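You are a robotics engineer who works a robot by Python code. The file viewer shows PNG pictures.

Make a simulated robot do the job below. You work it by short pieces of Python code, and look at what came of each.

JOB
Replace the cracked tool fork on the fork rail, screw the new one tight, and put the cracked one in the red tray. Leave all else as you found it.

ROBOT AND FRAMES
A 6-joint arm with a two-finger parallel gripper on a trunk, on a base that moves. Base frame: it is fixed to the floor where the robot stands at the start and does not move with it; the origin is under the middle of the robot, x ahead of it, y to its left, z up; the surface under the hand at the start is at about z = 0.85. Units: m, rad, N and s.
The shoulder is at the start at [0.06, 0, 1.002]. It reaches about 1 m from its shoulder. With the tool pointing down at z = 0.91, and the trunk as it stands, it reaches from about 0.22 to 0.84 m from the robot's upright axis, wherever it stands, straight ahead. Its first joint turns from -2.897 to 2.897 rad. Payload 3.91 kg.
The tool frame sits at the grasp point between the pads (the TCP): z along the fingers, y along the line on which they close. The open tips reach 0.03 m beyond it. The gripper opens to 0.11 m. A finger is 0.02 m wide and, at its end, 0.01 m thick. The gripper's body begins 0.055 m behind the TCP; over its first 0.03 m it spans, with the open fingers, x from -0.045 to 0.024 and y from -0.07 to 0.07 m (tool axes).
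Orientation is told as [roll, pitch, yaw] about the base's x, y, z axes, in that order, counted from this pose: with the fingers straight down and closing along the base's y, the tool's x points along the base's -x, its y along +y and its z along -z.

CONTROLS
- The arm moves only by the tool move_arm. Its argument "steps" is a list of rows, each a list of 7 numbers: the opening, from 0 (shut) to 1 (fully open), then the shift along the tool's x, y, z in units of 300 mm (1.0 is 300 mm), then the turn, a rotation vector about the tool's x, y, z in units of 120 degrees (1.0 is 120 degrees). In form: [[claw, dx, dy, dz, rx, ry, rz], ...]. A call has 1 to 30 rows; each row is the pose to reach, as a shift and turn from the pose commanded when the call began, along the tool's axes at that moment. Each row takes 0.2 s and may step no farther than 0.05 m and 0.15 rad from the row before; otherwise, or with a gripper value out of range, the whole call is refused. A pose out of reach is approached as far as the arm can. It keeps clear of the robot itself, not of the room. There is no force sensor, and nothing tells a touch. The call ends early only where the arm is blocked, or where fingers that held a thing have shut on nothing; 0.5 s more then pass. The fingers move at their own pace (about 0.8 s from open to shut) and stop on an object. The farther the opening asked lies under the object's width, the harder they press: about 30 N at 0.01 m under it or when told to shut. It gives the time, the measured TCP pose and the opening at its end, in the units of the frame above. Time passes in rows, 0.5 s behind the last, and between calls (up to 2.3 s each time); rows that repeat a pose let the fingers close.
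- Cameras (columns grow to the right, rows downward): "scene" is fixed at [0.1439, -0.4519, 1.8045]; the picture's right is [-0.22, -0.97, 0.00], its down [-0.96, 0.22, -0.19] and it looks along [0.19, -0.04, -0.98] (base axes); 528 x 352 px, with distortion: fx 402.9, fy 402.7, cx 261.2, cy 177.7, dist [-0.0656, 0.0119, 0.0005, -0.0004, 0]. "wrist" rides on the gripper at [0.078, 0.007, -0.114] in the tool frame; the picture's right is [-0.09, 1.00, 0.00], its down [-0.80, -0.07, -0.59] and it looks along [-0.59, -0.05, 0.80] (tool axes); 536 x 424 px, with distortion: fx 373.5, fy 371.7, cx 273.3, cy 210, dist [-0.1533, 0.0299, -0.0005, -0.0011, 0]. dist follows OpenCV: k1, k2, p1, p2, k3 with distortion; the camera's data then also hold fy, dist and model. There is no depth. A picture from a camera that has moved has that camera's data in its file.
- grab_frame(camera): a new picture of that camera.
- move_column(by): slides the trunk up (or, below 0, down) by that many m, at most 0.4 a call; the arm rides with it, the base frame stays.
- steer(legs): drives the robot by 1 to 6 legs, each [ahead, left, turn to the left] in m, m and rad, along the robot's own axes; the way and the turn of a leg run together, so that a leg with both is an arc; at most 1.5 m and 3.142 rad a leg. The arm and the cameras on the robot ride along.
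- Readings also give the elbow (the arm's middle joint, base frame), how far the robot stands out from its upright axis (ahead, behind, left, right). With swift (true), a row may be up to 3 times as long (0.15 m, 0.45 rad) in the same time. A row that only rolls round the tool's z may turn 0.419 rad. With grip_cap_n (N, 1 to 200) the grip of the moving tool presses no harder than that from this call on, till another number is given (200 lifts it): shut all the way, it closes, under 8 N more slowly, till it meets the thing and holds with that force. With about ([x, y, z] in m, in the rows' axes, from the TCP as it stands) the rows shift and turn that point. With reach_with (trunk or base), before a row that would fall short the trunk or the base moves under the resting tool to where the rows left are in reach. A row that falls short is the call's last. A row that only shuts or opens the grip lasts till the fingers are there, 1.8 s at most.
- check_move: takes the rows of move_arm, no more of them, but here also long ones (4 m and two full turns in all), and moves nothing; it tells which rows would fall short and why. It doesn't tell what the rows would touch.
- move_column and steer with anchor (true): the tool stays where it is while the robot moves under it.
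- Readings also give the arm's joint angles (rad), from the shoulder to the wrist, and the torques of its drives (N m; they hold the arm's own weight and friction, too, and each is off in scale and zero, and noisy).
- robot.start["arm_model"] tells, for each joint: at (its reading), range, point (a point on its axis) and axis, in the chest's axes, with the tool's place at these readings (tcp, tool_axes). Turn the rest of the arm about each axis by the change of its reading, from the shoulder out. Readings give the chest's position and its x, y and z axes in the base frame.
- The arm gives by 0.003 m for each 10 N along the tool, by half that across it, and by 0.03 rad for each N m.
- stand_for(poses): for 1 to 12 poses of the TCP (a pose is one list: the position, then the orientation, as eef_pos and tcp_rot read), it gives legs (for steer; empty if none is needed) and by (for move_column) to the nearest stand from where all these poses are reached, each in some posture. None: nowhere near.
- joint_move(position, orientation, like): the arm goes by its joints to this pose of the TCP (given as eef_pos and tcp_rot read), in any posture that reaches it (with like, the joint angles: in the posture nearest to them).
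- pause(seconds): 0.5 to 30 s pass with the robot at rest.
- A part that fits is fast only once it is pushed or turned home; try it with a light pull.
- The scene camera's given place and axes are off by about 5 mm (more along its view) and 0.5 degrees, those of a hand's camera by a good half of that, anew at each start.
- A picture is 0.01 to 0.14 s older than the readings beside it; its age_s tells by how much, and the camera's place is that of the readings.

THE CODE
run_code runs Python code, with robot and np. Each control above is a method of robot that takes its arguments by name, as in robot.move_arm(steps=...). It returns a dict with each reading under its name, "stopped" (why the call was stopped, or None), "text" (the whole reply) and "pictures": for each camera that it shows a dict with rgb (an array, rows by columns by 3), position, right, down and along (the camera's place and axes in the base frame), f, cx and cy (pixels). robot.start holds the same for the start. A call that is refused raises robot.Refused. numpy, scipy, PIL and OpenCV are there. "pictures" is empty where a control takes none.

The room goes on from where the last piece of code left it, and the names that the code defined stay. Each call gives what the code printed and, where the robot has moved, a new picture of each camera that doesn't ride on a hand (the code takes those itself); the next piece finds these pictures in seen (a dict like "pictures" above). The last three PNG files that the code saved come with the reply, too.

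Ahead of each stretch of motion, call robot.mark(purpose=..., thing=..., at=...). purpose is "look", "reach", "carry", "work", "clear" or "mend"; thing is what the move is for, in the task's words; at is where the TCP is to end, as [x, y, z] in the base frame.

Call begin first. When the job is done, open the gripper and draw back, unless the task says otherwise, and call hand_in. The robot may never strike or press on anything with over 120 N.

Request:
begin()

```text
The code runs in /workdir/runs/start0.
t: 0.0
eef_pos: [0.1788, -0.4868, 1.1638]
tcp_rot: [0.002, -0.001, 0.001]
width: 0.1101
joint angles: [1.201, 0.431, 0.0, 1.124, 0.0, 1.587, -1.201]
joint torques: [-0.35, -16.96, 0.33, -9.3, -1.01, 0.2, 0.02]
elbow: [0.1096, -0.1271, 1.4103]
trunk travel left (down, up): [-0.417, 0.123]
robot x, y, heading: [-0.0007, -0.0031, 0.003]
stands out: [0.285, 0.28, 0.28, 0.557]
chest position: [0.0002, -0.0009, 1.0019]
chest axes: [[1.0, 0.0, 0.0], [0.0, 1.0, 0.0015], [0.0, -0.0015, 1.0]]
at 0 s; pictures: scene
```

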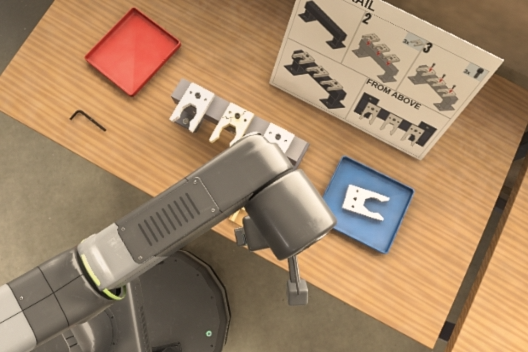

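```python
from PIL import Image
import cv2, json
print(robot.start.keys())
print(robot.start['arm_model'])
s=robot.start['pictures']['scene']
print({k:v for k,v in s.items() if k!='rgb'})
Image.fromarray(s['rgb']).resize((1584,1056),Image.LANCZOS).save('s0.png')
w=robot.grab_frame(camera='wrist')
print(w['text'])
w=w['pictures']['wrist']
print({k:v for k,v in w.items() if k!='rgb'})
Image.fromarray(w['rgb']).resize((1072,848),Image.LANCZOS).save('w0.png')
```

```text
dict_keys(['stopped', 'text', 't', 'eef_pos', 'tcp_rot', 'width', 'joint angles', 'joint torques', 'elbow', 'trunk travel left (down, up)', 'robot x, y, heading', 'stands out', 'chest position', 'chest axes', 'pictures', 'arm_model'])
{'at': [1.20061, 0.43145, 0.0, 1.12382, -0.00017, 1.58598, -1.20061], 'range': [[-2.86234, 2.86234], [-1.46608, 2.05949], [0.0, 0.0], [0.03491, 2.6529], [-2.86234, 2.86234], [-2.00713, 2.00713], [-3.00197, 3.00197]], 'point': [[0.06, 0.0012, -0.1799], [0.06, 0.0015, 0.0001], [0.0796, -0.0487, 0.1174], [0.1087, -0.1233, 0.4118], [0.1506, -0.2314, 0.3637], [0.1785, -0.4832, 0.3679], [0.1785, -0.4833, 0.2979]], 'axis': [[0.0, -0.0015, -1.0], [0.9323, 0.3618, -0.0006], [0.0, 0.0, 0.0], [0.9323, 0.3618, -0.0006], [0.3617, -0.9321, 0.0168], [0.9323, 0.3618, -0.0008], [-0.0001, -0.0019, -1.0]], 'slides': [False, False, False, False, False, False, False], 'tcp': [0.1785, -0.4836, 0.1629], 'tool_axes': [[-1.0, 0.0, 0.0001], [0.0, 1.0, -0.0019], [-0.0001, -0.0019, -1.0]]}
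{'position': array([ 0.1439, -0.4519,  1.8045]), 'right': array([-0.2226, -0.9749,  0.    ]), 'down': array([-0.9567,  0.2184, -0.1923]), 'along': array([ 0.1875, -0.0428, -0.9813]), 'f': 402.9, 'cx': 261.2, 'cy': 177.7, 'fy': 402.7, 'dist': array([-0.0656,  0.0119,  0.0005, -0.0004,  0.    ]), 'model': 'radial', 'age_s': 0.103}
taken
{'position': array([ 0.1004, -0.4799,  1.2768]), 'right': array([8.88e-02, 9.96e-01, 5.00e-04]), 'down': array([ 0.8009, -0.0718,  0.5944]), 'along': array([ 0.5922, -0.0523, -0.8042]), 'f': 373.5, 'cx': 273.3, 'cy': 210.0, 'fy': 371.7, 'dist': array([-0.1533,  0.0299, -0.0005, -0.0011,  0.    ]), 'model': 'radial', 'age_s': 0.1}
at 0 s; pictures: s0.png, w0.png
```

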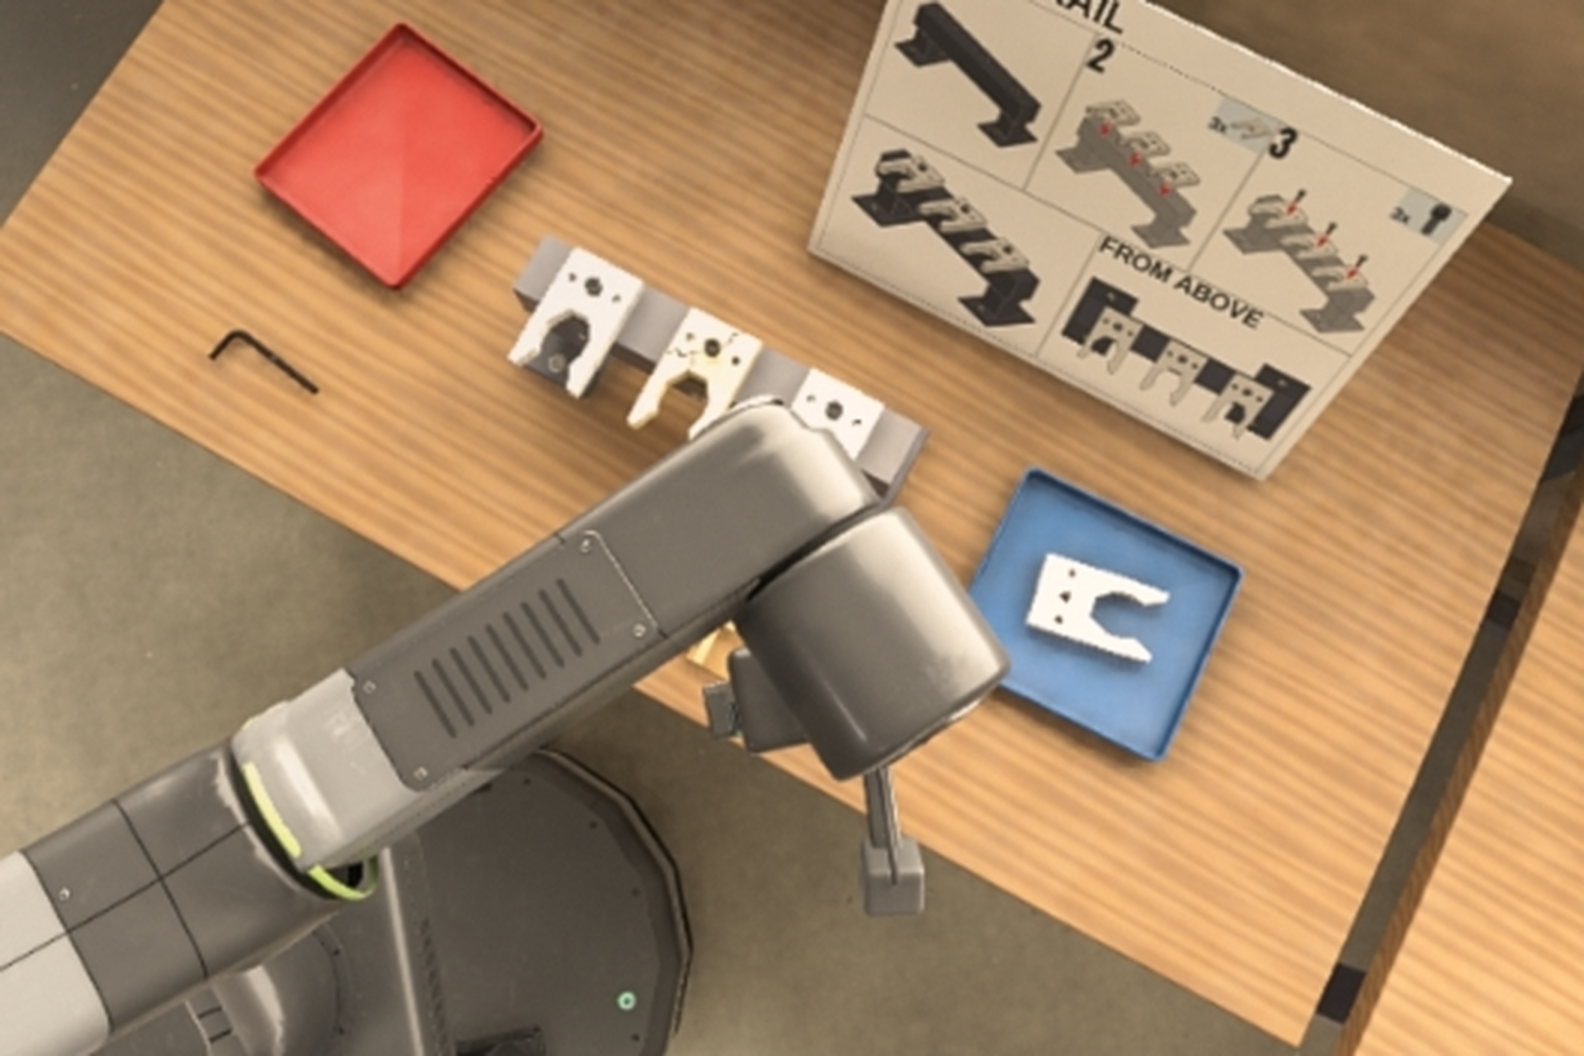

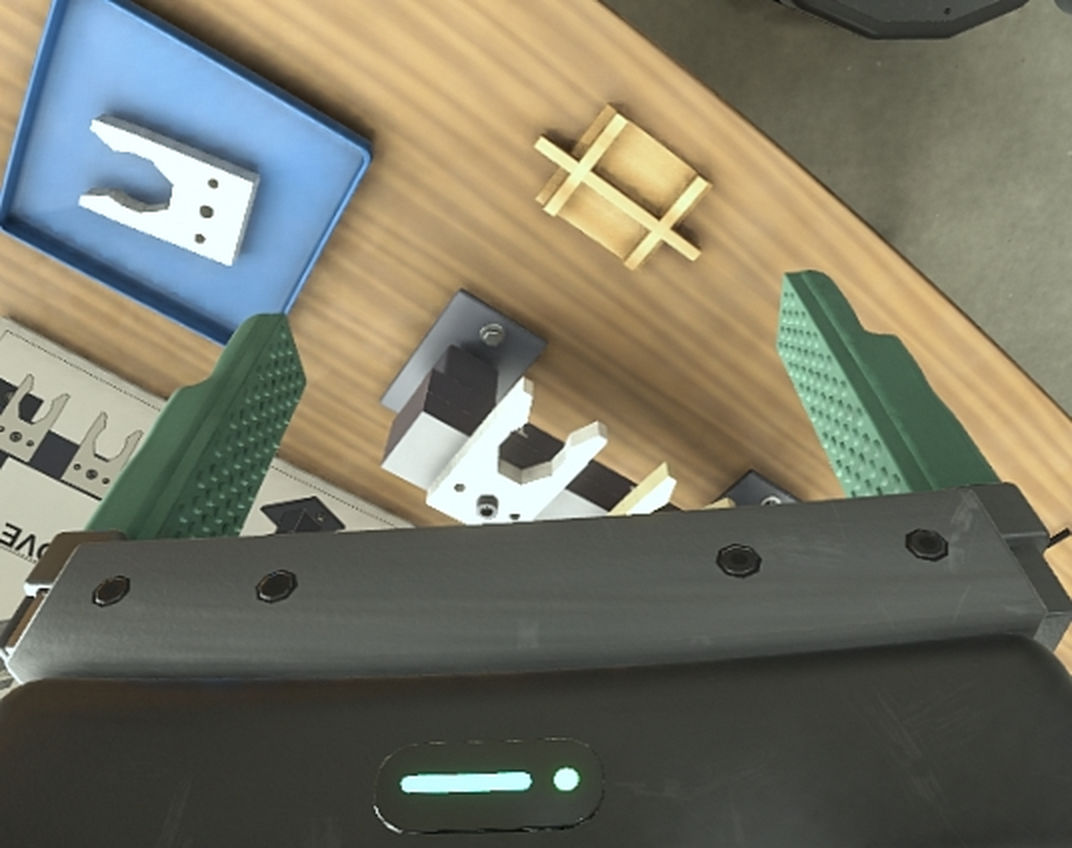

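```python
def crop(p,x0,y0,x1,y1,k,name,gamma=1.0):
    a=p['rgb'][y0:y1,x0:x1]
    if gamma!=1.0: a=(255*(a/255.)**gamma).astype(np.uint8)
    Image.fromarray(a).resize(((x1-x0)*k,(y1-y0)*k),Image.BICUBIC).save(name)
S0=s;W0=w
crop(s,260,0,510,170,6,'a.png')
crop(s,50,60,320,180,6,'b.png')
crop(w,240,30,380,150,8,'c.png')
```

```text
at 0 s; pictures: a.png, b.png, c.png
```

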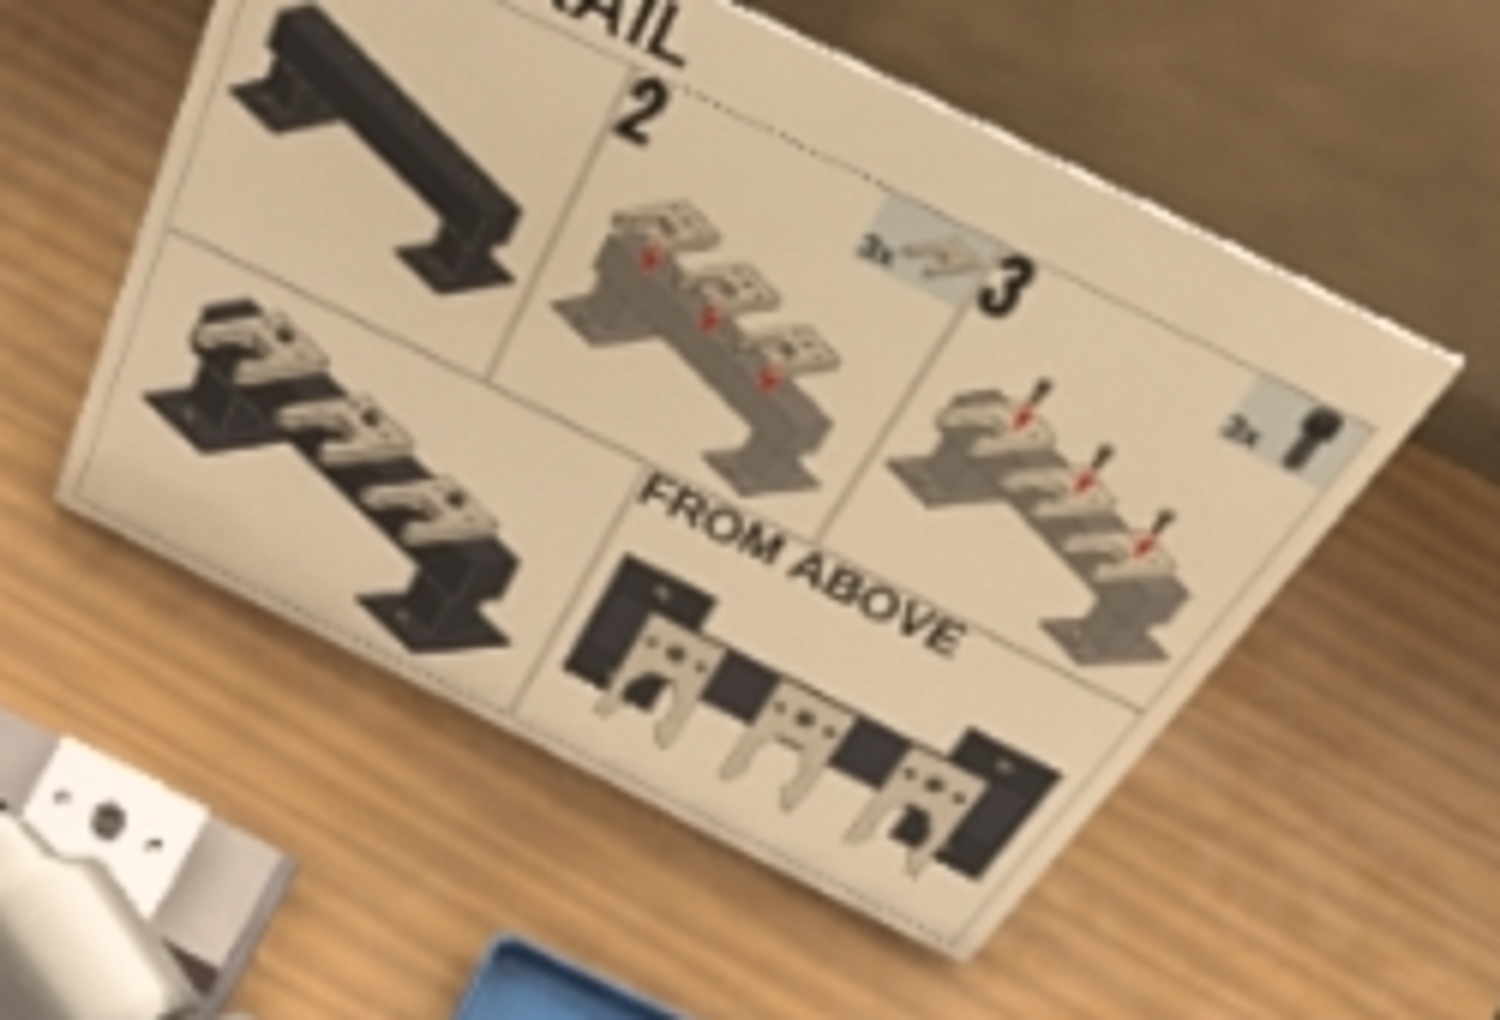

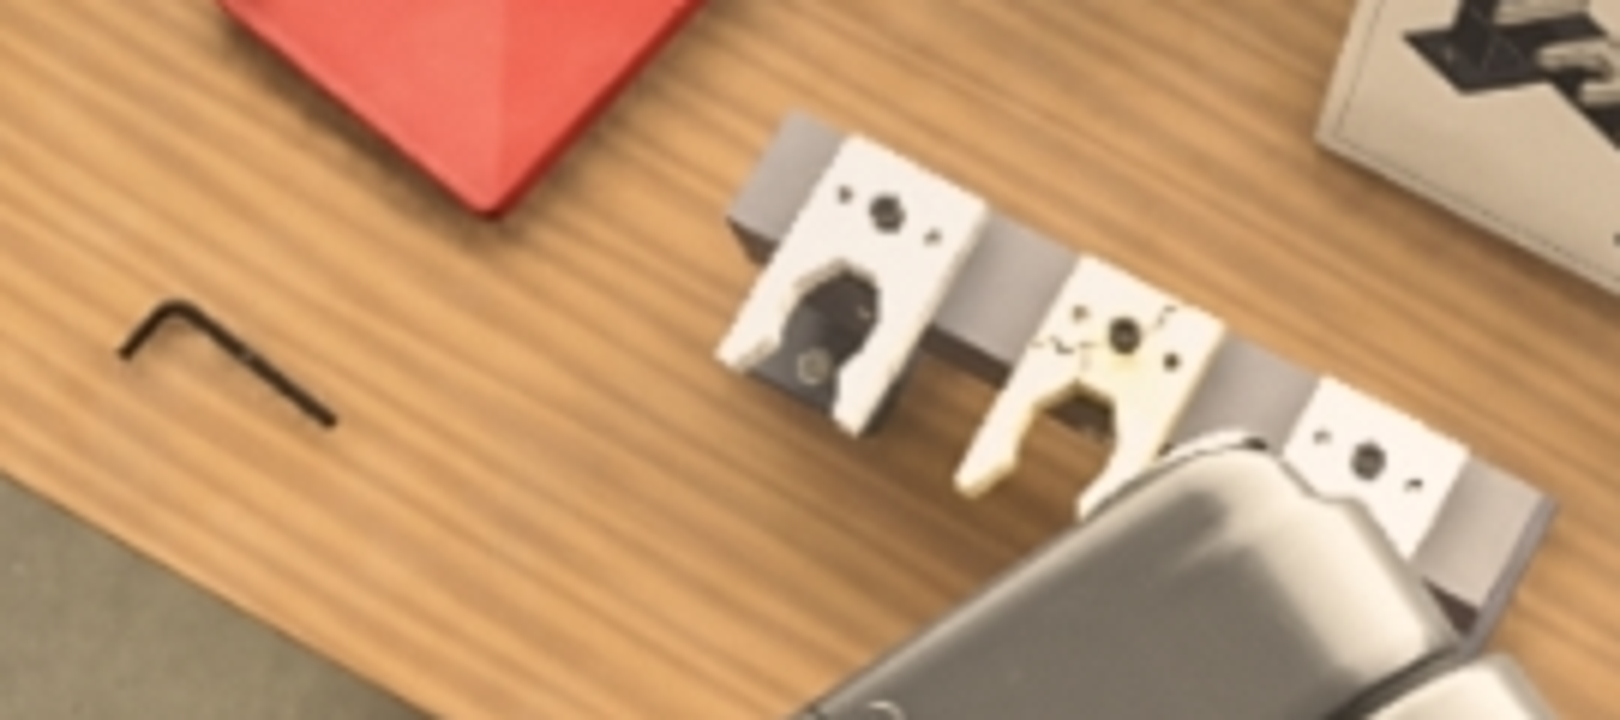

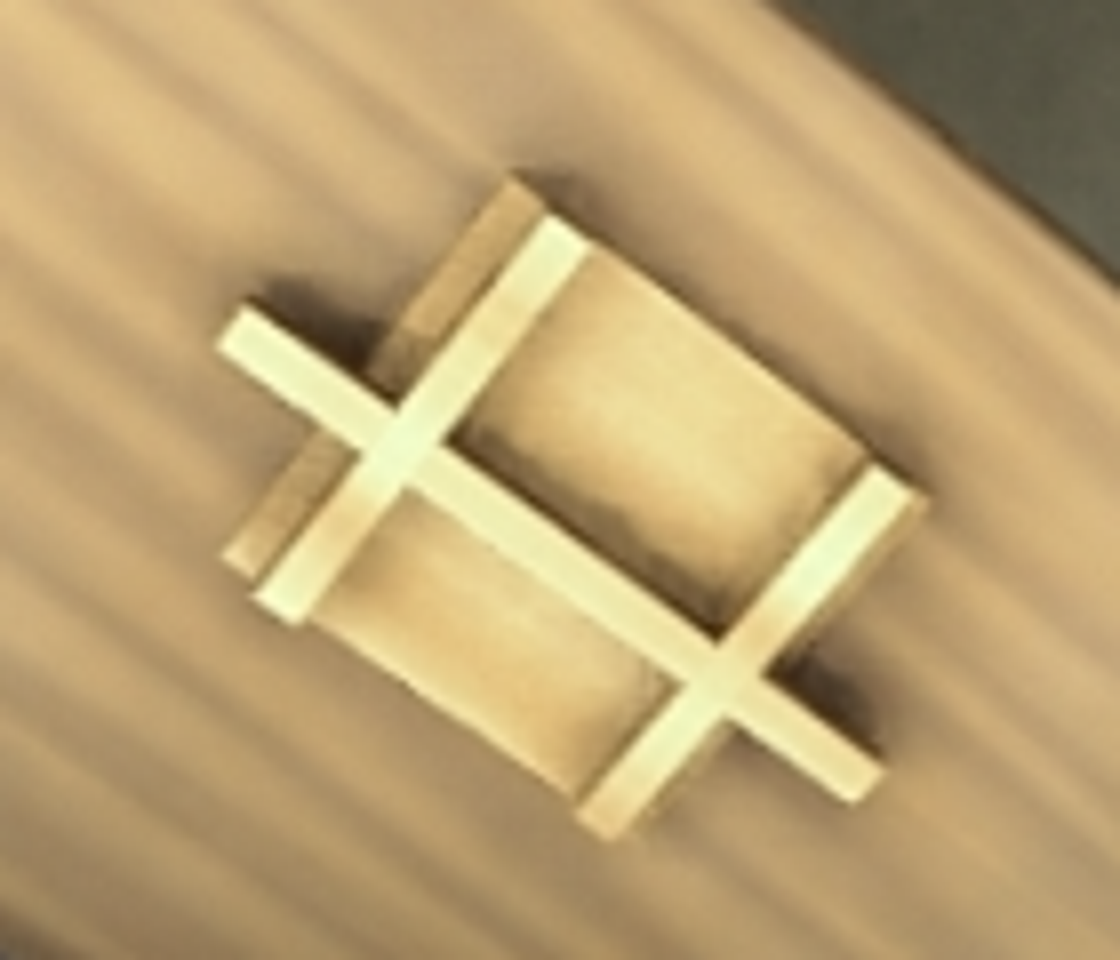

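```python
from scipy.spatial.transform import Rotation as Rot
np.set_printoptions(precision=4,suppress=True,linewidth=150)
def Kof(p): return np.array([[p['f'],0,p['cx']],[0,p['fy'],p['cy']],[0,0,1.]])
def Rof(p):
    M=np.stack([p['right'],p['down'],p['along']],1); u,_,vt=np.linalg.svd(M); return u@vt
def ray(p,uv):
    n=cv2.undistortPointsIter(np.array([[uv]],float),Kof(p),np.array(p['dist'],float),None,None,(cv2.TERM_CRITERIA_COUNT|cv2.TERM_CRITERIA_EPS,50,1e-9))[0,0]
    d=Rof(p)@np.array([n[0],n[1],1.]); return np.array(p['position'],float),d/np.linalg.norm(d)
def onz(p,uv,z):
    o,d=ray(p,uv); return o+d*(z-o[2])/d[2]
def proj(p,X):
    X=np.atleast_2d(np.array(X,float)); Xc=(X-p['position'])@Rof(p)
    uv,_=cv2.projectPoints(Xc,np.zeros(3),np.zeros(3),Kof(p),np.array(p['dist'],float)); return uv[:,0]
def tri(obs):
    A=np.zeros((3,3));b=np.zeros(3)
    for p,uv in obs:
        o,d=ray(p,uv);M=np.eye(3)-np.outer(d,d);A+=M;b+=M@o
    X=np.linalg.solve(A,b)
    return X,[np.round(proj(p,X)[0]-np.array(uv),1) for p,uv in obs]
def px(x,y,k,x0=0,y0=0): return ((x+.5)/k-.5+x0,(y+.5)/k-.5+y0)
print('screw R',tri([(S0,px(1367,461,6,50,60)),(W0,px(487,508,2))]))
print('rail corner',tri([(S0,px(1553,497,6,50,60)),(W0,px(383,465,2))]))
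print('newfork hole',tri([(S0,px(1065,596,3)),(W0,px(206,211,2))]))
print('newfork h1',tri([(S0,px(1072,573,3)),(W0,px(200,238,2))]))
print('newfork h2',tri([(S0,px(1058,619,3)),(W0,px(213,183,2))]))
print('tray corner',tri([(S0,px(1243,572,3)),(W0,px(2,222,2))]))
for n,uv in dict(kshort=(124,356),kbend=(172,300),klong=(335,424)).items(): print(n,onz(S0,px(*uv,6,50,60),0.853))
for n,uv in dict(a=(540,143),b=(697,254),c=(620,118),d=(548,212)).items(): print(n,onz(W0,px(*uv,2),0.87))
crop(W0,180,130,360,270,7,'a.png')
crop(W0,20,40,150,150,8,'b.png')
```

```text
screw R (array([ 0.3842, -0.5407,  0.9701]), [array([-0.9,  0.1]), array([-1.6,  0. ])])
rail corner (array([ 0.3626, -0.6028,  0.9507]), [array([-2.5, -0.1]), array([-4.8, -0.5])])
newfork hole (array([ 0.2282, -0.6932,  0.8697]), [array([-1.4, -0.9]), array([-2.9, -1.8])])
newfork h1 (array([ 0.2448, -0.7038,  0.8677]), [array([-1.4, -0.9]), array([-2.9, -1.8])])
newfork h2 (array([ 0.2119, -0.6828,  0.871 ]), [array([-1.4, -0.9]), array([-2.9, -2. ])])
tray corner (array([ 0.2185, -0.8433,  0.8532]), [array([-1.8, -1.8]), array([-3.8, -3.3])])
kshort [ 0.5799 -0.0584  0.853 ]
kbend [ 0.5999 -0.0817  0.853 ]
klong [ 0.5295 -0.1421  0.853 ]
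a [ 0.2132 -0.4935  0.87  ]
b [ 0.2859 -0.4076  0.87  ]
c [ 0.2032 -0.4498  0.87  ]
d [ 0.253  -0.4927  0.87  ]
at 0 s; pictures: a.png, b.png
```

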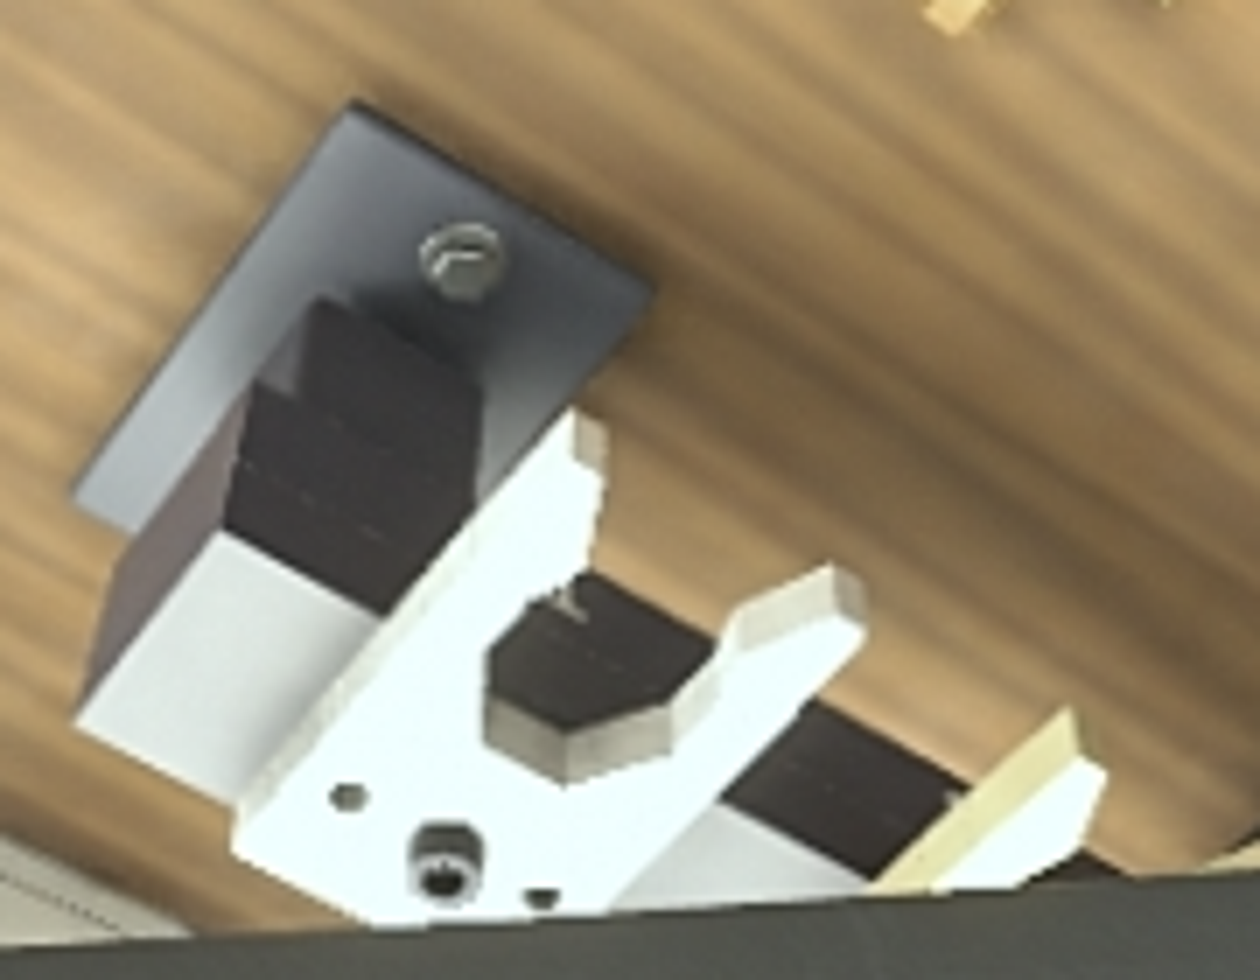

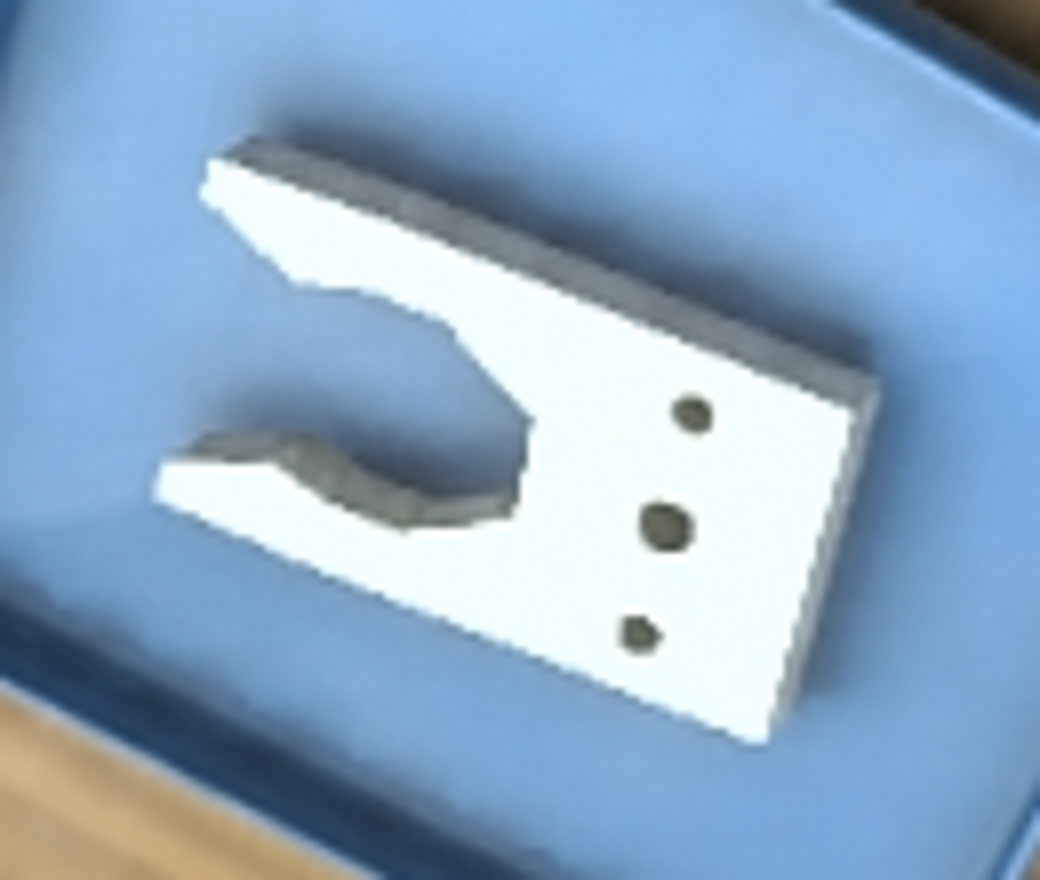

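```python
R0=np.diag([-1.,1,-1])
def Rrpy(r): return Rot.from_euler('xyz',r).as_matrix()@R0
def Rz(a): return Rot.from_euler('z',a).as_matrix()
D=np.deg2rad
class St: pass
C=St(); C.p=np.array(robot.start['eef_pos'],float); C.yaw=0.0; C.tilt=np.zeros(3); C.w=0.11
# pose = position, unwrapped yaw, tilt (rotation vector in the tool frame), opening
def Rp(yaw,tilt): return Rz(yaw)@R0@Rot.from_rotvec(tilt).as_matrix()
LOG=[];PICS={}
def rows_of(poses):
    Rc=Rp(C.yaw,C.tilt);rows=[]
    for p,yaw,tilt,w in poses:
        d=Rc.T@(np.array(p)-C.p)/0.3
        rv=Rot.from_matrix(Rc.T@Rp(yaw,tilt)).as_rotvec()/D(120)
        rows.append([float(np.clip(w/0.11,0,1)),*map(float,d),*map(float,rv)])
    return rows
def run(poses,quiet=False,**kw):
    r=robot.move_arm(steps=rows_of(poses),**kw)
    p,yaw,tilt,w=poses[-1]
    C.p=np.array(p,float);C.yaw=yaw;C.tilt=np.array(tilt,float);C.w=w
    C.last=r
    e=np.array(r['eef_pos'])-C.p
    er=Rot.from_matrix(Rrpy(r['tcp_rot'])@Rp(C.yaw,C.tilt).T).as_rotvec()
    LOG.append(dict(p=C.p.copy(),yaw=yaw,tilt=C.tilt.copy(),r={k:v for k,v in r.items() if k!='pictures'}))
    if not quiet or r['stopped']:
        print('t',r['t'],'stopped',r['stopped'],'pos',r['eef_pos'],'yaw %.1f'%np.rad2deg(yaw),'err mm',np.round(e*1e3,1),'mrad',np.round(er*1e3,0),'w',r['width'])
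        print('   q',r['joint angles'],'tau',r['joint torques'])
    return r
def cur(): return (C.p.copy(),C.yaw,C.tilt.copy(),C.w)
def seg(a,p=None,yaw=None,tilt=None,w=None,v=0.04,om=0.13,n=None,ease=True):
    b=(a[0] if p is None else np.array(p,float),a[1] if yaw is None else yaw,a[2] if tilt is None else np.array(tilt,float),a[3] if w is None else w)
    need=max(np.linalg.norm(b[0]-a[0])/v,(abs(b[1]-a[1])+np.linalg.norm(b[2]-a[2]))/om)
    if n is None: n=max(1,int(np.ceil(need+(1 if ease and need>1.5 else 0))))
    wt=np.ones(n)
    if ease and n>=3: wt[0]=wt[-1]=0.5
    s=np.cumsum(wt)/wt.sum()
    return [tuple(a[i]+(b[i]-a[i])*t for i in range(4)) for t in s]
def go(quiet=False,kw={},**k): return run(seg(cur(),**k),quiet=quiet,**kw)
def snap(name,k=2,save=True):
    g=robot.grab_frame(camera='wrist'); p=g['pictures']['wrist']
    p['cmd']=cur(); p['read']=(np.array(C.last['eef_pos']),np.array(C.last['tcp_rot']),C.last['width']); PICS[name]=p
    if save: Image.fromarray(p['rgb']).resize((536*k,424*k),Image.LANCZOS).save(name+'.png')
    return p
W0['cmd']=cur();W0['read']=(np.array(robot.start['eef_pos']),np.array(robot.start['tcp_rot']),0.11);PICS['w0']=W0
for n,uv in dict(L=(887,213),M=(1125,335),R=(1367,461)).items(): print(n,onz(S0,px(*uv,6,50,60),0.968))
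for uv in [(810,250),(1265,478)]: print('board',onz(S0,px(*uv,3),0.85))
for uv in [(400,23),(542,130),(395,288),(255,176)]: print('red',onz(S0,px(*uv,3),0.87))
P=seg(cur(),p=[0.34,-0.36,1.10],yaw=D(-48),w=0.08)
print(len(P),robot.check_move(steps=rows_of(P))['text'])
robot.mark(purpose='reach',thing='hex key',at=[0.563,-0.113,0.881])
r=run(P); print(r['text']); print(r['pictures'].keys())
W1=snap('w1')
```

```text
L [ 0.517  -0.3922  0.968 ]
M [ 0.4508 -0.4679  0.968 ]
R [ 0.3846 -0.5428  0.968 ]
board [ 0.5607 -0.5691  0.85  ]
board [ 0.2843 -0.8886  0.85  ]
red [ 0.8429 -0.2658  0.87  ]
red [ 0.7109 -0.3693  0.87  ]
red [ 0.5971 -0.2242  0.87  ]
red [ 0.7266 -0.1218  0.87  ]
8 every row is in reach
t 2.9 stopped None pos [0.3389, -0.359, 1.0998] yaw -48.0 err mm [-1.1  1.  -0.2] mrad [ 1. -1. -1.] w 0.0787
   q [0.764, 0.361, 0.0, 1.398, -0.002, 1.382, 0.075] tau [-0.36, -15.09, -0.43, -8.28, -0.9, 0.35, -0.02]
t: 2.9
eef_pos: [0.3389, -0.359, 1.0998]
tcp_rot: [0.001, 0.0, -0.839]
width: 0.0787
joint angles: [0.764, 0.361, 0.0, 1.398, -0.002, 1.382, 0.075]
joint torques: [-0.36, -15.09, -0.43, -8.28, -0.9, 0.35, -0.02]
elbow: [0.1366, -0.0716, 1.4223]
joints allow a turn about the tool's z of: [2.793, -2.967]
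trunk travel left (down, up): [-0.417, 0.123]
robot x, y, heading: [-0.0007, -0.0031, 0.003]
stands out: [0.436, 0.28, 0.28, 0.415]
chest position: [0.0006, -0.0004, 1.0019]
chest axes: [[1.0, 0.0, -0.0004], [0.0, 1.0, 0.001], [0.0004, -0.001, 1.0]]
dict_keys([])
at 3 s; pictures: scene, w1.png
```

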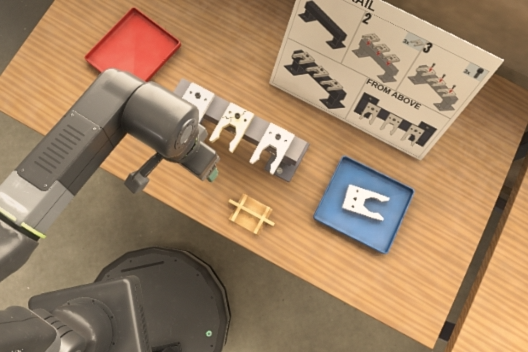

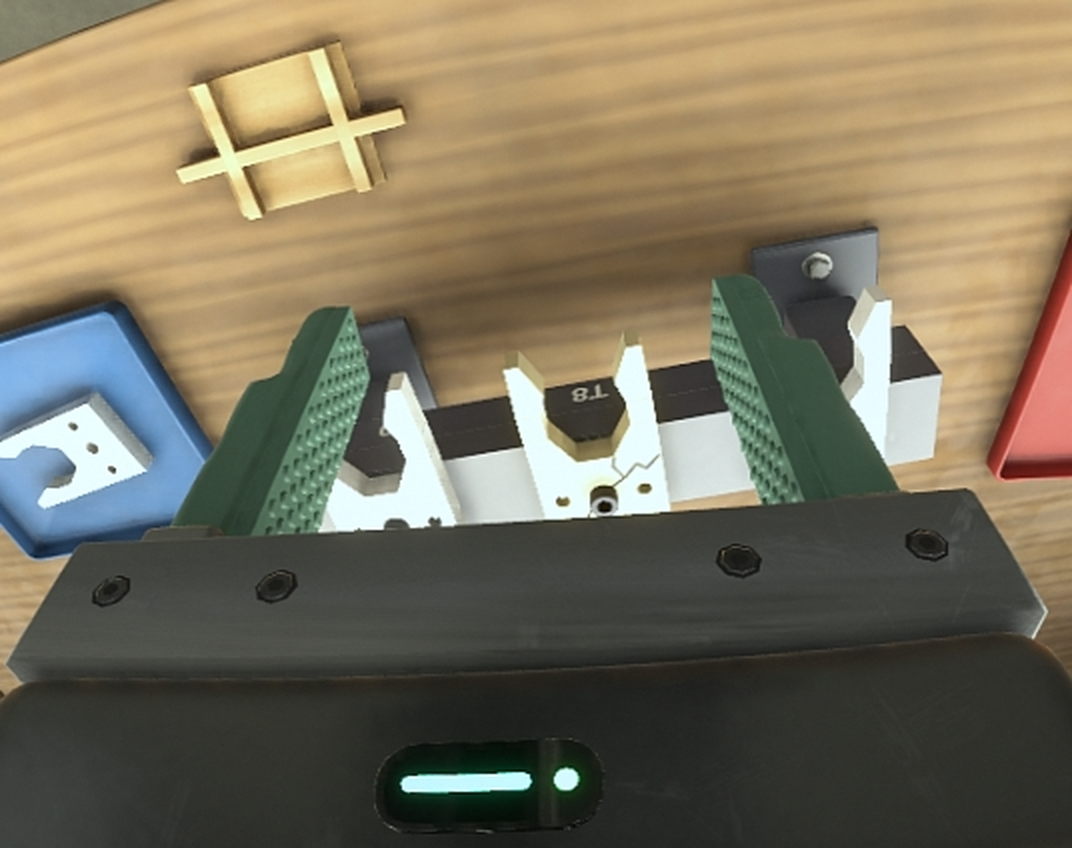

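```python
S1=seen['scene']
crop(S1,160,70,330,250,6,'a.png')
crop(W1,230,150,360,270,8,'b.png')
crop(W1,75,10,215,120,8,'c.png')
print(tri([(W0,px(540,143,2)),(W1,px(180,176,2))]))
print(tri([(W0,px(697,256,2)),(W1,px(404,118,2))]))
print(tri([(W0,px(622,118,2)),(W1,px(200,86,2))]))
print(tri([(W0,px(548,212,2)),(W1,px(254,217,2))]))
print(tri([(W0,px(206,211,2)),(W1,px(92,448,2))]))
print(tri([(S1,px(1125,335,6,50,60)),(W1,px(605,506,2))]))
```

```text
(array([ 0.2143, -0.4927,  0.8617]), [array([ 0.9, -1.2]), array([0.5, 1.6])])
(array([ 0.2912, -0.4051,  0.8596]), [array([ 0.5, -0.7]), array([0.2, 1.1])])
(array([ 0.2047, -0.447 ,  0.8602]), [array([ 0.9, -1.1]), array([0.5, 1.7])])
(array([ 0.255 , -0.4917,  0.8605]), [array([ 1. , -1.4]), array([0.5, 1.9])])
(array([ 0.2302, -0.6903,  0.8674]), [array([ 0.7, -1.2]), array([0.3, 1.3])])
(array([ 0.4536, -0.4679,  0.961 ]), [array([-0.1, -0.1]), array([-0.3, -0.1])])
at 3 s; pictures: a.png, b.png, c.png
```

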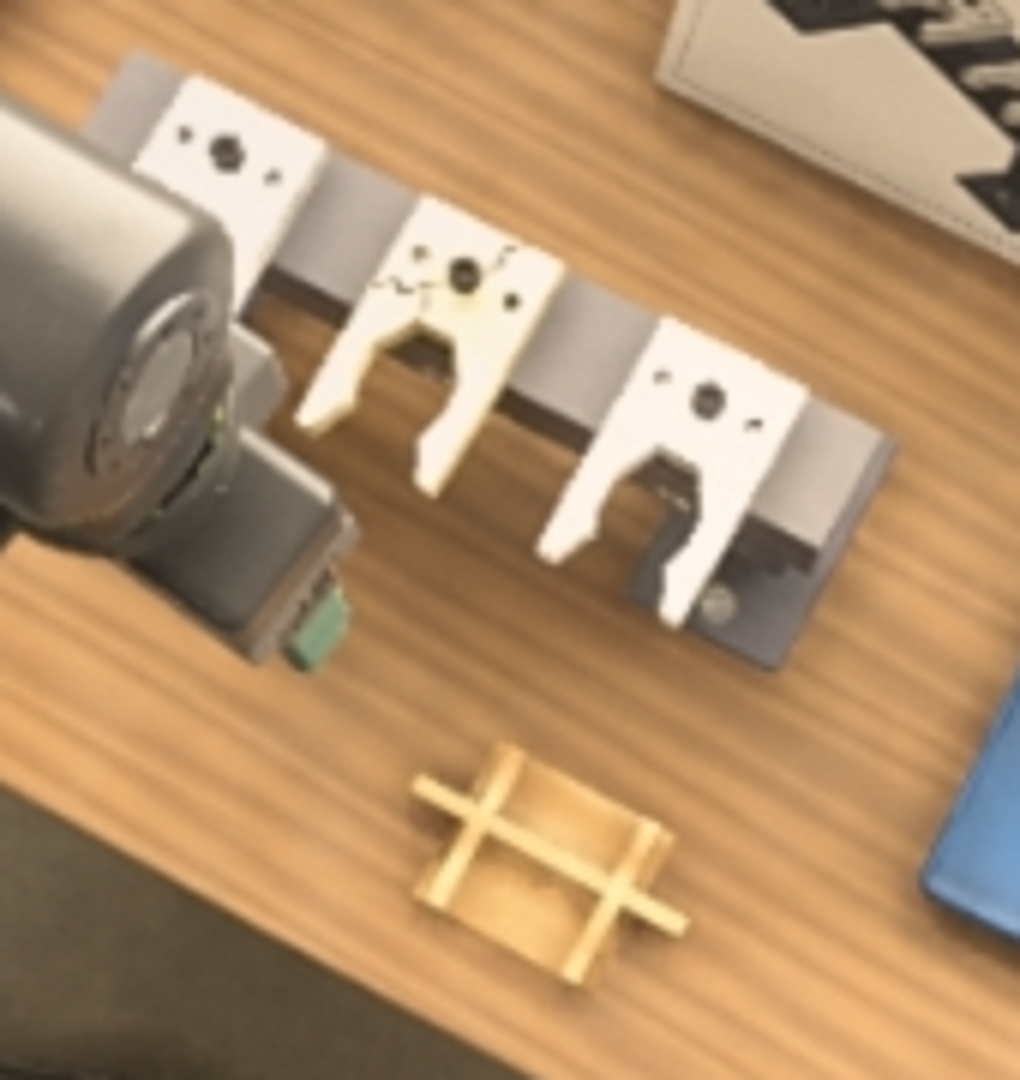

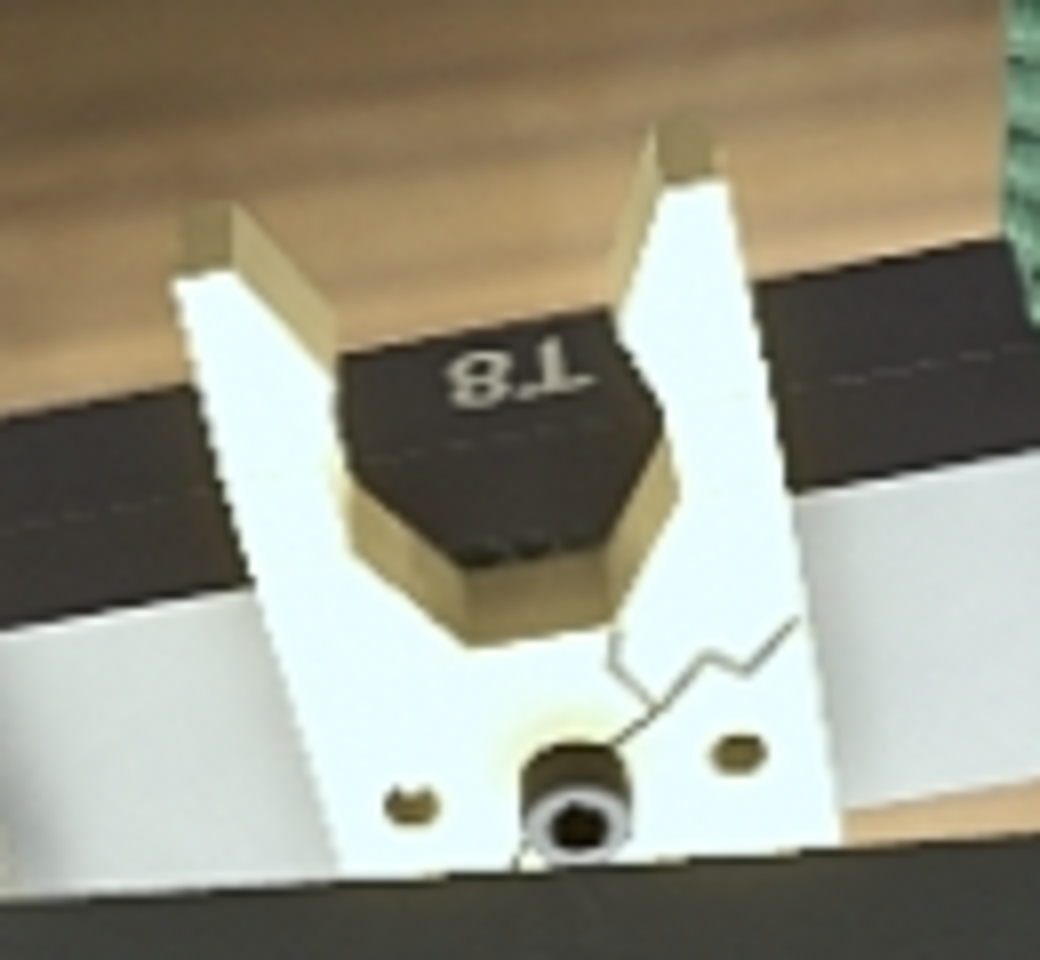

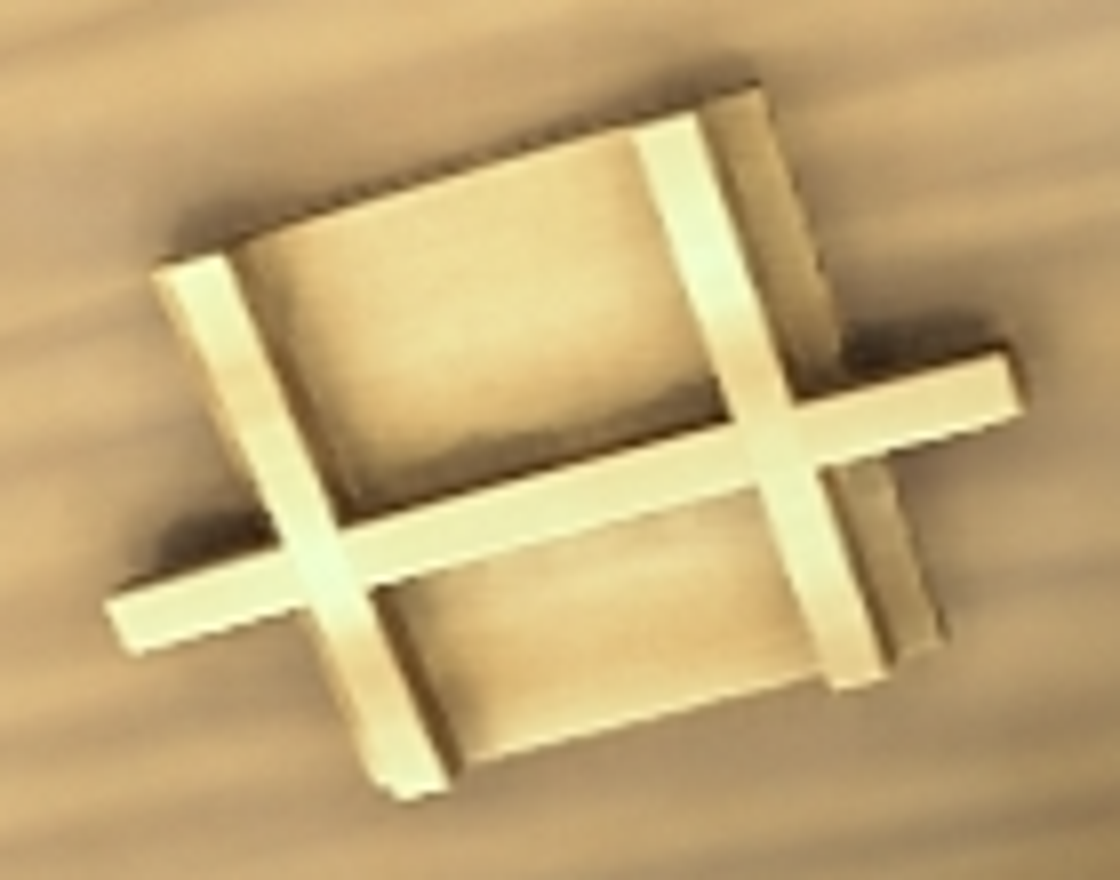

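```python
r=go(p=[0.445,-0.27,1.04],yaw=D(-85),w=0.06)
W2=snap('w2')
r=go(p=[0.558,-0.118,0.95],yaw=D(-139.4),w=0.03)
W3=snap('w3')
```

```text
t 4.7 stopped None pos [0.4454, -0.2701, 1.0417] yaw -85.0 err mm [ 0.4 -0.1  1.7] mrad [4. 4. 2.] w 0.0586
   q [0.471, 0.447, 0.0, 1.456, 0.002, 1.241, 1.009] tau [-0.59, -17.14, 0.28, -7.78, -0.86, 0.23, 0.02]
t 7.7 stopped None pos [0.5585, -0.1168, 0.9485] yaw -139.4 err mm [ 0.5  1.2 -1.5] mrad [-1.  3.  6.] w 0.0316
   q [0.103, 0.644, 0.0, 1.443, -0.002, 1.056, 2.327] tau [-0.43, -20.6, 0.24, -6.69, -0.75, 0.34, -0.06]
at 8 s; pictures: scene, w2.png, w3.png
```

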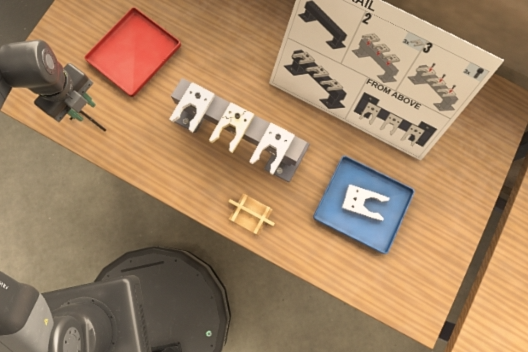

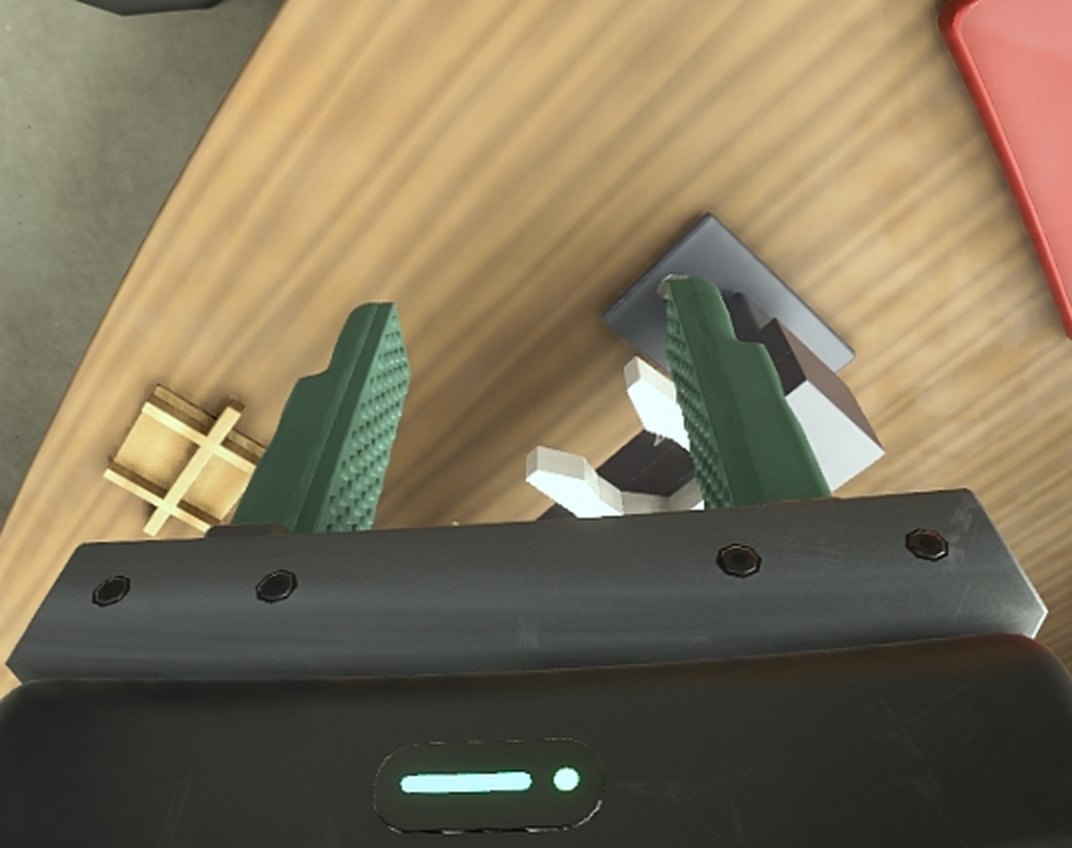

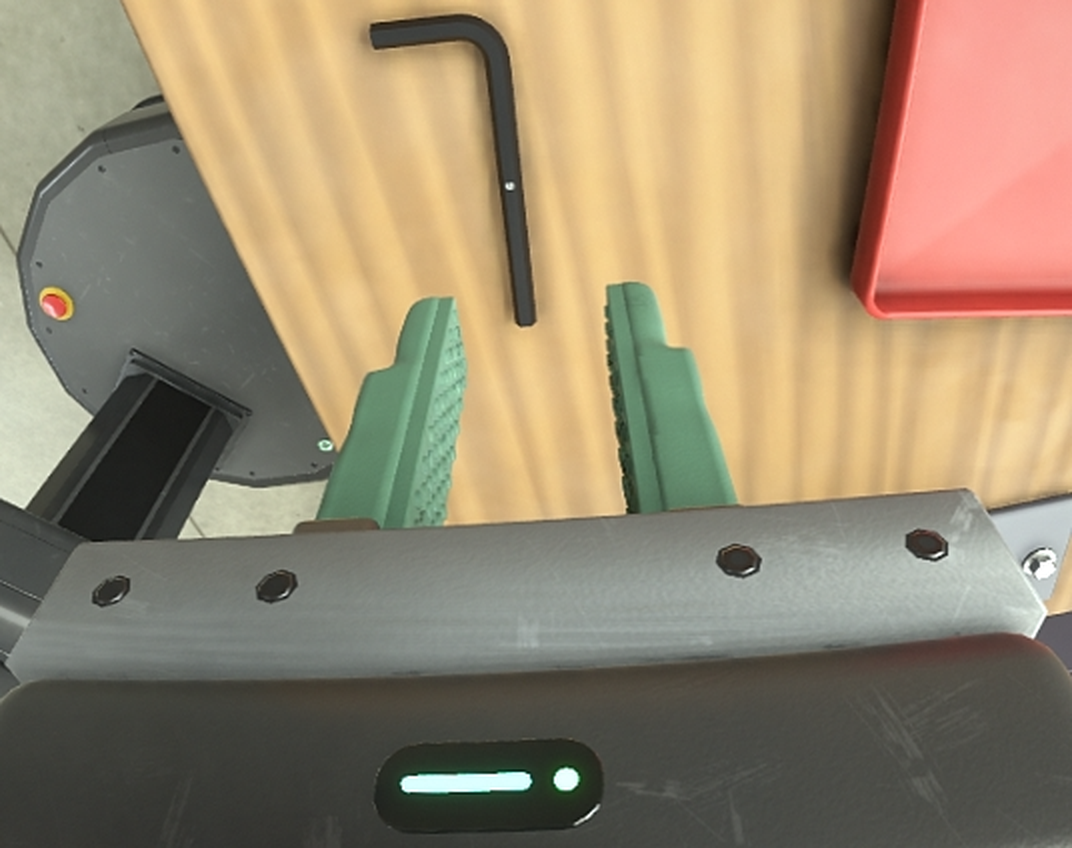

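```python
for n,p in PICS.items():
    for lab,(pp,RR) in dict(cmd=(p['cmd'][0],Rp(p['cmd'][1],p['cmd'][2])),read=(p['read'][0],Rrpy(p['read'][1]))).items():
        print(n,lab,np.round(RR.T@(p['position']-pp)*1e3,2),np.round(Rot.from_matrix(RR.T@Rof(p)).as_rotvec()*1e3,1))
crop(W3,170,0,290,170,7,'a.png',0.6)
crop(W3,170,130,370,270,7,'b.png')
S2=seen['scene']
for n,uv in dict(tip=(371,37),end=(526,325),dot=(510,186),b1=(497,70),b2=(450,28)).items(): print(n,onz(W3,px(*uv,2),0.854))
```

```text
w0 cmd [  78.4    6.9 -113. ] [-482.  -526.  1597.9]
w0 read [  78.28    7.2  -113.06] [-479.5 -527.1 1598.4]
w1 cmd [  79.68    7.15 -112.5 ] [-480.6 -526.5 1598.9]
w1 read [  78.21    7.32 -112.69] [-480.1 -526.8 1597.4]
w2 cmd [  79.37    7.25 -114.1 ] [-476.8 -526.5 1596.2]
w2 read [  79.94    6.53 -112.11] [-482.8 -526.9 1598.3]
w3 cmd [  80.1     5.96 -112.1 ] [-484.7 -525.8 1590.4]
w3 read [  78.56    6.91 -113.84] [-481.8 -524.7 1596.9]
tip [ 0.5719 -0.0508  0.854 ]
end [ 0.5244 -0.1334  0.854 ]
dot [ 0.559  -0.1035  0.854 ]
b1 [ 0.5836 -0.0825  0.854 ]
b2 [ 0.5854 -0.0666  0.854 ]
at 8 s; pictures: a.png, b.png
```

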